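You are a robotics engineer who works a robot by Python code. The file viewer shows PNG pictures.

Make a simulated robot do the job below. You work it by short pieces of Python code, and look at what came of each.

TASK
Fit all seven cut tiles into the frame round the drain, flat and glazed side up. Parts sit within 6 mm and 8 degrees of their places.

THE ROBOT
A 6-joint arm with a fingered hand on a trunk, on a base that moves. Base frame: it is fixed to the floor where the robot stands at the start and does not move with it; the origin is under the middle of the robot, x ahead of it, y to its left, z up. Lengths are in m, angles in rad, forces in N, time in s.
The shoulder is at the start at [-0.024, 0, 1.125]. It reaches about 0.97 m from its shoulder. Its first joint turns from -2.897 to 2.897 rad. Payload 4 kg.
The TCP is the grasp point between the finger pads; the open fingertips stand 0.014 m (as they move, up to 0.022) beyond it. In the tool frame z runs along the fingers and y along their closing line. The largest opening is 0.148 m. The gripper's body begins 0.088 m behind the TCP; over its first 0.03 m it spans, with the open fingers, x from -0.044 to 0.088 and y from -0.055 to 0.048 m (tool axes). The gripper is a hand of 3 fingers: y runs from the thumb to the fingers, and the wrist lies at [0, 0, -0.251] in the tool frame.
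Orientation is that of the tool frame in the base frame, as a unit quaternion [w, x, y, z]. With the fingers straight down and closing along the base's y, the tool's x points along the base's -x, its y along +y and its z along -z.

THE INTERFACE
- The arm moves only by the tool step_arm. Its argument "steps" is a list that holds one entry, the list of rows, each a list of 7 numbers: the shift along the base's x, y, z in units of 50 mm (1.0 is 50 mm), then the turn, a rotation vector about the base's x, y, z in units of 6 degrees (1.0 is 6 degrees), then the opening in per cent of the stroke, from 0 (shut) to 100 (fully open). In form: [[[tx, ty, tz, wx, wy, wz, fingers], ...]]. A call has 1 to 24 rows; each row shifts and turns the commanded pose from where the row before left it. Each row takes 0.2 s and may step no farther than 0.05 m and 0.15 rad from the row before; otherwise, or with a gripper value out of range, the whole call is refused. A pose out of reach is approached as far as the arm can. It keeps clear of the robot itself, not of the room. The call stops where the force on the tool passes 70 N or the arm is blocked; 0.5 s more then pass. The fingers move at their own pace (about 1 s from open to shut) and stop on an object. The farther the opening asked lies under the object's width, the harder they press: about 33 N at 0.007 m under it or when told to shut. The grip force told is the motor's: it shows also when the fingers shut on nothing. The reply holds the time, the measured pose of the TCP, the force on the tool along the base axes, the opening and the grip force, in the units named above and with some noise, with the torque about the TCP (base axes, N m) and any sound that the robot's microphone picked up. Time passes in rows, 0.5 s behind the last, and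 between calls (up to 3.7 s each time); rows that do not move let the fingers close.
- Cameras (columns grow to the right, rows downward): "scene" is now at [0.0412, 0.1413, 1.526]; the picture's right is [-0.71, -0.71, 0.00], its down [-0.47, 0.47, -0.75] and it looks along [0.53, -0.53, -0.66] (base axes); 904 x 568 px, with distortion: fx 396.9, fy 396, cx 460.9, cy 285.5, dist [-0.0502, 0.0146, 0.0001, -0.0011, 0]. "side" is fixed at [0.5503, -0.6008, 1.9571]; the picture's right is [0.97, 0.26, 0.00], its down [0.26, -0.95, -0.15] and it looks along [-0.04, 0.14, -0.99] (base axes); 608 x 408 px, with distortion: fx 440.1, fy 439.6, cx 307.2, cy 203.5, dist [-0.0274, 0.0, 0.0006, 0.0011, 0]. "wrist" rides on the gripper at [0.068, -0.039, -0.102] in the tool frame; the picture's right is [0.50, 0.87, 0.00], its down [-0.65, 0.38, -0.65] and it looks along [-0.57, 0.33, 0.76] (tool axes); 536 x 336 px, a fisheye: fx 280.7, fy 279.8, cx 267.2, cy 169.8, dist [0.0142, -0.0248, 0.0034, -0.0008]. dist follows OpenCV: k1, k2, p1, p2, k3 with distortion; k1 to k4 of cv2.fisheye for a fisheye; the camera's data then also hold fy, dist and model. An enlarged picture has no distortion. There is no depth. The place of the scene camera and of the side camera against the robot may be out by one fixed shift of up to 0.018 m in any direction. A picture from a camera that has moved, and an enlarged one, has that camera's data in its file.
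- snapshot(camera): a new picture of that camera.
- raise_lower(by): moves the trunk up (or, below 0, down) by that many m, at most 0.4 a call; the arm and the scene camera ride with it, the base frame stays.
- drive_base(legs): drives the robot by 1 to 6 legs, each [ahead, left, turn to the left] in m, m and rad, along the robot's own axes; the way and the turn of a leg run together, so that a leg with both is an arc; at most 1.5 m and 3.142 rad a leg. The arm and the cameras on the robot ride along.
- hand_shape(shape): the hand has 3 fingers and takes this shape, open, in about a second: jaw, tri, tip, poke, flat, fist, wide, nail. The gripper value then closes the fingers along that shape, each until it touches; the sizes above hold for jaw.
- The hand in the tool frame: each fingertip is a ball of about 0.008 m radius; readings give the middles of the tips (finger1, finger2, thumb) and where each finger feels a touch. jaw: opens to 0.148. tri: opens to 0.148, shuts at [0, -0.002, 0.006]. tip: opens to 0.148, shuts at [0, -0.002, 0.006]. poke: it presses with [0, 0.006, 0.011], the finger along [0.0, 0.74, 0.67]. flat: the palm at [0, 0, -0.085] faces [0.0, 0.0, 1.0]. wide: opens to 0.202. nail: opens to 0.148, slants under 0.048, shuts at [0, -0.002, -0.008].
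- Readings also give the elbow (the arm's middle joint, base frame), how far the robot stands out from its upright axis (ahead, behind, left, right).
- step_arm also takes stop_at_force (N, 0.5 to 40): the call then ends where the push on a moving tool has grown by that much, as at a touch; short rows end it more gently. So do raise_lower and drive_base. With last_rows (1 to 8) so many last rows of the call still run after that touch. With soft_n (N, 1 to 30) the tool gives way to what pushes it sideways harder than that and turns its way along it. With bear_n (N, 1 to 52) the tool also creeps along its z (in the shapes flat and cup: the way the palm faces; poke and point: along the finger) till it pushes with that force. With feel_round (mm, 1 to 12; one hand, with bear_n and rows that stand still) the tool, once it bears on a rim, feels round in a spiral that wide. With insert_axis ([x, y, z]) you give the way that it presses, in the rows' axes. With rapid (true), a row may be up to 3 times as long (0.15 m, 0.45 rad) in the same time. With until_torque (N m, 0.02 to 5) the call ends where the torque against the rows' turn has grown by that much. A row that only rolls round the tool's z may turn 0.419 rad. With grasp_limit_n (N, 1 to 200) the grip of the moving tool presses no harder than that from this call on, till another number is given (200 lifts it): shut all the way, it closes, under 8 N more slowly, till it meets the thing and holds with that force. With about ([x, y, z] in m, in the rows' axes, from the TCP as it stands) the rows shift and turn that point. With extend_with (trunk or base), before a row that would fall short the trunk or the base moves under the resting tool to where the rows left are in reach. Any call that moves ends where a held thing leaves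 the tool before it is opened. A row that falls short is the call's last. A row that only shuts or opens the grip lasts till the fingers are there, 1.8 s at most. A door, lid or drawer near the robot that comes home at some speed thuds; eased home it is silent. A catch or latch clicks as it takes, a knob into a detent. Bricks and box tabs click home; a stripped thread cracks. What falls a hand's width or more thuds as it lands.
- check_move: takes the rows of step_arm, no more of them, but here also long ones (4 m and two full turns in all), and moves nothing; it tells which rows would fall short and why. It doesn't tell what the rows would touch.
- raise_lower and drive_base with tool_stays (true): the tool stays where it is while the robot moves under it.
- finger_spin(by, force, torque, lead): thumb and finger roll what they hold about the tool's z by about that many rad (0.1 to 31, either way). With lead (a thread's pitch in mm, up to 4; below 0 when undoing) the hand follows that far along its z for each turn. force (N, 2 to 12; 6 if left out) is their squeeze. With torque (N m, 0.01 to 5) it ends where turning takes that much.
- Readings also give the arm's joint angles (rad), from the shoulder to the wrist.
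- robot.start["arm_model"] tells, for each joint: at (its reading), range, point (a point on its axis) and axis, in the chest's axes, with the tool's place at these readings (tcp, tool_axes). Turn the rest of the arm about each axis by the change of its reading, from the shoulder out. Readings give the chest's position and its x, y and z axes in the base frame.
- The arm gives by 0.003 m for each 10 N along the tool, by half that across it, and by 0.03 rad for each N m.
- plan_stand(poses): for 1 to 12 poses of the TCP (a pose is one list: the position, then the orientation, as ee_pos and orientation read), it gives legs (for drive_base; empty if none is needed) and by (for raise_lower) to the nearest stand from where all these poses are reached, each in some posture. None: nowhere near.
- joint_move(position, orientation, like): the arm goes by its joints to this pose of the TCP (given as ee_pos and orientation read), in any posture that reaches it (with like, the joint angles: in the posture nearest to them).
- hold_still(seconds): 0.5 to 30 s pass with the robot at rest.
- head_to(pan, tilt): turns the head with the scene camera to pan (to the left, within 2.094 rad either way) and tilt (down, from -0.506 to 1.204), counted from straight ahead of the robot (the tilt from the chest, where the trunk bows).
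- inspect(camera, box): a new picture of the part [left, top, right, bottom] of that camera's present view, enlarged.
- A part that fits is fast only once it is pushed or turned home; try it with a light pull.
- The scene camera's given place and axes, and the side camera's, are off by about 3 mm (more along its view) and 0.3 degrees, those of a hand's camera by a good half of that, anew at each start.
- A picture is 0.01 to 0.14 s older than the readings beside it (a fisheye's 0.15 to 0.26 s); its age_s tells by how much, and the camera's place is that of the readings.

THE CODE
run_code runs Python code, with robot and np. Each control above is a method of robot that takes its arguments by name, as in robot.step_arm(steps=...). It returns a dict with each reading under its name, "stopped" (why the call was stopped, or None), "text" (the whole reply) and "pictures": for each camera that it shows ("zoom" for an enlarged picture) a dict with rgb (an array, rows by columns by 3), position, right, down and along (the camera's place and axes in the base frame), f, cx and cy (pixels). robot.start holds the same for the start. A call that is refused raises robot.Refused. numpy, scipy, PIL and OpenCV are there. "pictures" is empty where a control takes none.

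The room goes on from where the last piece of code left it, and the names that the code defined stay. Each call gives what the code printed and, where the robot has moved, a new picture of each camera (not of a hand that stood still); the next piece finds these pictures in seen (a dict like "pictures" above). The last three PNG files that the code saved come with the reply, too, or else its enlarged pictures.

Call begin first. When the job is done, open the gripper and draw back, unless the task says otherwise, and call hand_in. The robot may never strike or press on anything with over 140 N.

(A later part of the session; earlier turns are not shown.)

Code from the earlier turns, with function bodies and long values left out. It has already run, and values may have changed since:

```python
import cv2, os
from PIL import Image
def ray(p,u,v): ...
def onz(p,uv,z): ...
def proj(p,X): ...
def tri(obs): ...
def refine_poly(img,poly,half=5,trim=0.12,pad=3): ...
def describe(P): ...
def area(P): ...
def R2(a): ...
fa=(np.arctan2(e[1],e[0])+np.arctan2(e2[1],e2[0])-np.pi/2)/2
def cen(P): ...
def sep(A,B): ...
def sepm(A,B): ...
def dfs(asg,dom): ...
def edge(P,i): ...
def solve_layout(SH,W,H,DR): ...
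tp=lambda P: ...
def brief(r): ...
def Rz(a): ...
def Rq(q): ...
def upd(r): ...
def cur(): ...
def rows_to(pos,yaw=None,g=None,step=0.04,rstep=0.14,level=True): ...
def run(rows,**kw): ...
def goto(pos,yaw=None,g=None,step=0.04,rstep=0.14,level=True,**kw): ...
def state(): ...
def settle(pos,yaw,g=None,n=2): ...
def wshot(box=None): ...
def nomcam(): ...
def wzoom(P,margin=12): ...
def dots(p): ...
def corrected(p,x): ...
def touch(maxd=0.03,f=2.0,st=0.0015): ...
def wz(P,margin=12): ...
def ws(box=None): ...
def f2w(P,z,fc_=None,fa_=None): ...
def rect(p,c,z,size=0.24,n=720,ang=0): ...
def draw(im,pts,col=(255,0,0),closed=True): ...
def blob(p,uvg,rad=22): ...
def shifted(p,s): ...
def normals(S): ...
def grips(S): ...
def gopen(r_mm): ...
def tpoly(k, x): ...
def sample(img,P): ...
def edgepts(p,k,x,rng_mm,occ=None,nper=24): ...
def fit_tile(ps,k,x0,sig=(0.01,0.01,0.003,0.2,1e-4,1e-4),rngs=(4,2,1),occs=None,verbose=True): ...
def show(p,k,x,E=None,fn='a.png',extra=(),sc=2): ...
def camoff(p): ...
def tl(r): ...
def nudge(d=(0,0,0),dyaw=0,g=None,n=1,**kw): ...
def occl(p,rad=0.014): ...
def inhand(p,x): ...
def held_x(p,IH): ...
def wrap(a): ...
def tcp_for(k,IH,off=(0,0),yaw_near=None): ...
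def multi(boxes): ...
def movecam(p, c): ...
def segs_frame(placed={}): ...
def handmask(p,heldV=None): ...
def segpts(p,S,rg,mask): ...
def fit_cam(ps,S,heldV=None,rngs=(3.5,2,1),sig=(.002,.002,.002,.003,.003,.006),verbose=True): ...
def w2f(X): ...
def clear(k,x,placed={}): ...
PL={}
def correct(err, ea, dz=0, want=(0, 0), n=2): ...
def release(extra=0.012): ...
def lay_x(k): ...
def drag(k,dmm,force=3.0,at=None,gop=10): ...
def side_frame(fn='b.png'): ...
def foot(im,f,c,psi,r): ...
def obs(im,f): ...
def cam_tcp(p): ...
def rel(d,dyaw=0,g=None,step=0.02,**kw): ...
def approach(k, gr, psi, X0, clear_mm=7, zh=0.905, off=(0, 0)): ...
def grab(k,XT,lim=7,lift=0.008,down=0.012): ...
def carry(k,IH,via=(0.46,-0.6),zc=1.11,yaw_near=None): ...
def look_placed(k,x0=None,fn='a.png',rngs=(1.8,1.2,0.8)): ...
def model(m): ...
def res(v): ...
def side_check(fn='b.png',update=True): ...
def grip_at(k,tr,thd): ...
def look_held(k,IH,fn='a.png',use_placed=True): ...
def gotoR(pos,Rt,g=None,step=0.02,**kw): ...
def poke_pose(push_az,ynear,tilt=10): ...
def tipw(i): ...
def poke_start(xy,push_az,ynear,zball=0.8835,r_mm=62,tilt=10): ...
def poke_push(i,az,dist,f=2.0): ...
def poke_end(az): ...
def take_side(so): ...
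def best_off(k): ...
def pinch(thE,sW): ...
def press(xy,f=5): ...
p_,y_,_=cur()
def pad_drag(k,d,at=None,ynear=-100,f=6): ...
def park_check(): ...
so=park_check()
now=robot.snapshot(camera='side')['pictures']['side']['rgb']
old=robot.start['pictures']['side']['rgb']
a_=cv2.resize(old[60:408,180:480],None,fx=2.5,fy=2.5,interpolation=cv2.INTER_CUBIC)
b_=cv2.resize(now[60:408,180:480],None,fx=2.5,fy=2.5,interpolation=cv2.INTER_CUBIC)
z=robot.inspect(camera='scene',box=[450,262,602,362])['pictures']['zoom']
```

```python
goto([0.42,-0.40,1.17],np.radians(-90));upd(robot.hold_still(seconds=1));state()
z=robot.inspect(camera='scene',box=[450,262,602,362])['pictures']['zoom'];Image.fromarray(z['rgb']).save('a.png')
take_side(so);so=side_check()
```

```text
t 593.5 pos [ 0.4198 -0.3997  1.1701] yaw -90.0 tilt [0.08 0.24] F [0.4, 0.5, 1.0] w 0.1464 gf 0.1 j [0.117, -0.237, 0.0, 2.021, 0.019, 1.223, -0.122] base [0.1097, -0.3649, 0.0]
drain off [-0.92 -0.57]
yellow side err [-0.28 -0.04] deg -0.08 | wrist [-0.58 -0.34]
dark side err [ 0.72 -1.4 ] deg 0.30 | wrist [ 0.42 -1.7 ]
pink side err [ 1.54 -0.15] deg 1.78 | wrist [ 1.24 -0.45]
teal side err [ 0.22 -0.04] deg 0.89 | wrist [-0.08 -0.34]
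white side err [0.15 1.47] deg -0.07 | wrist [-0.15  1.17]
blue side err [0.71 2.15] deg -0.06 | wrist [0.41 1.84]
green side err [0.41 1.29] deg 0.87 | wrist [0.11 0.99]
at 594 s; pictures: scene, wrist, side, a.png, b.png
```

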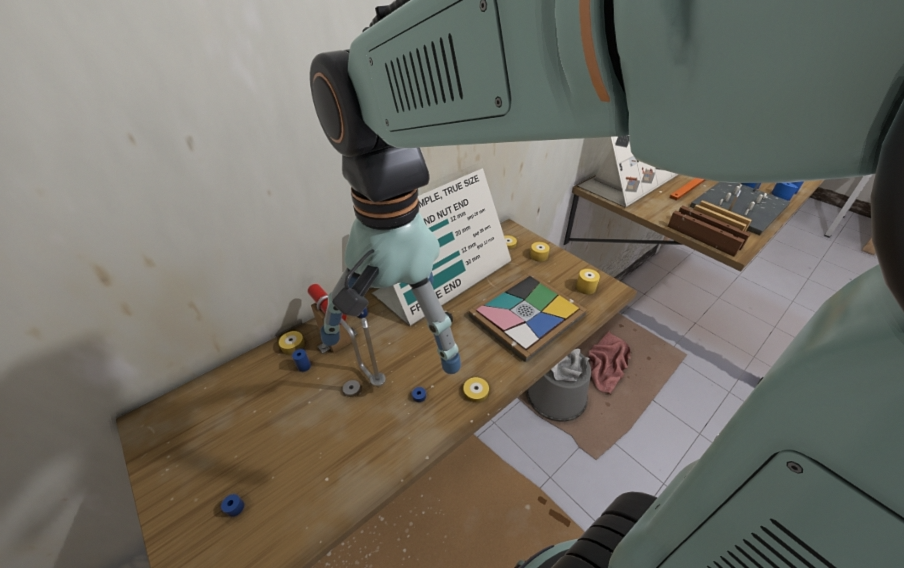

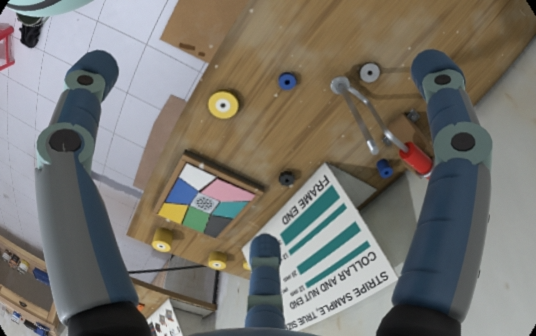

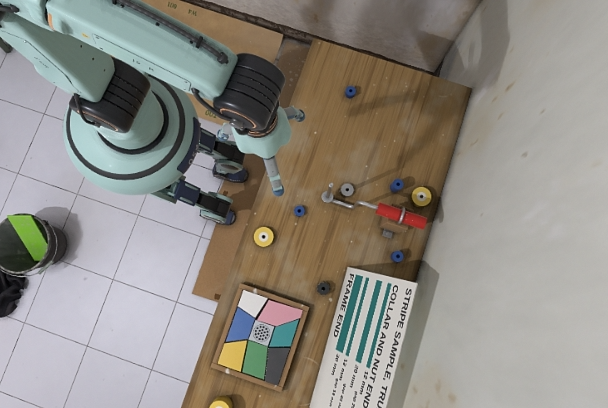

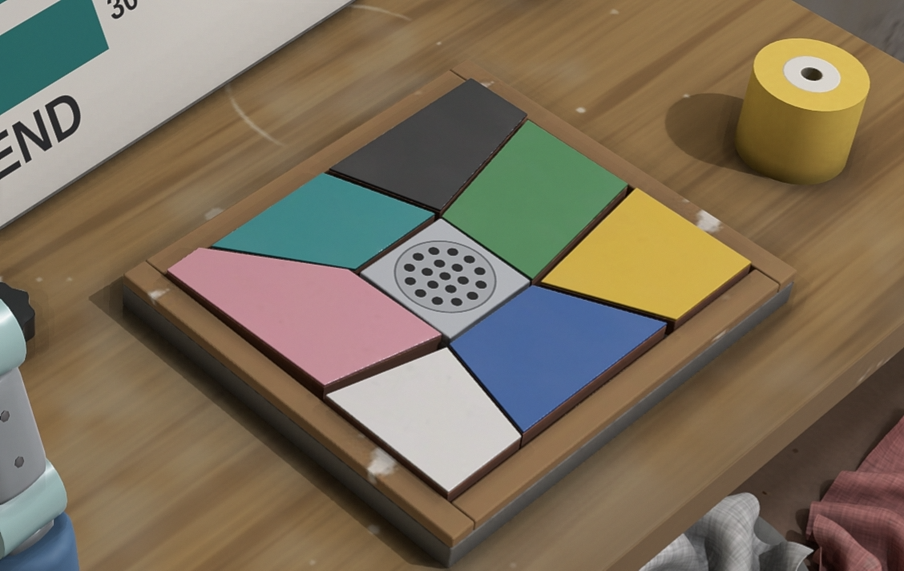

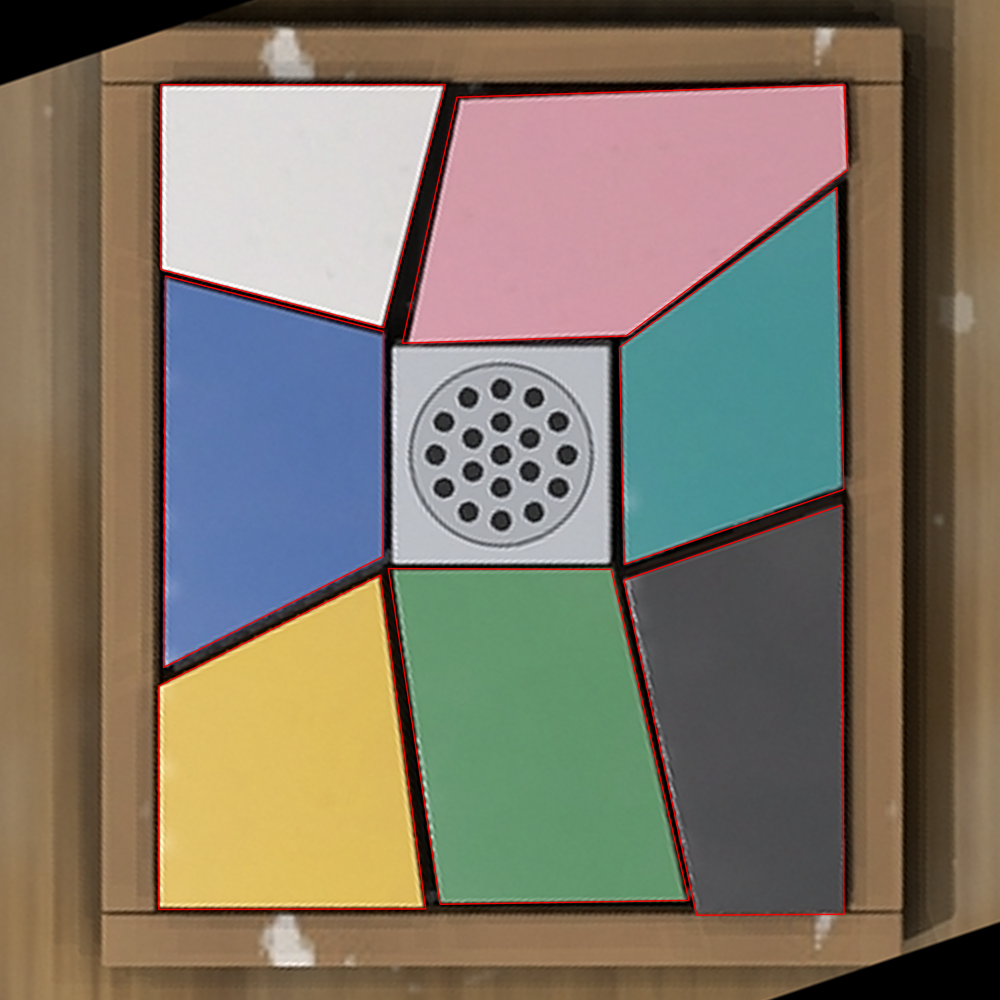

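Request:
hand_in()

```text
Handed in.
```

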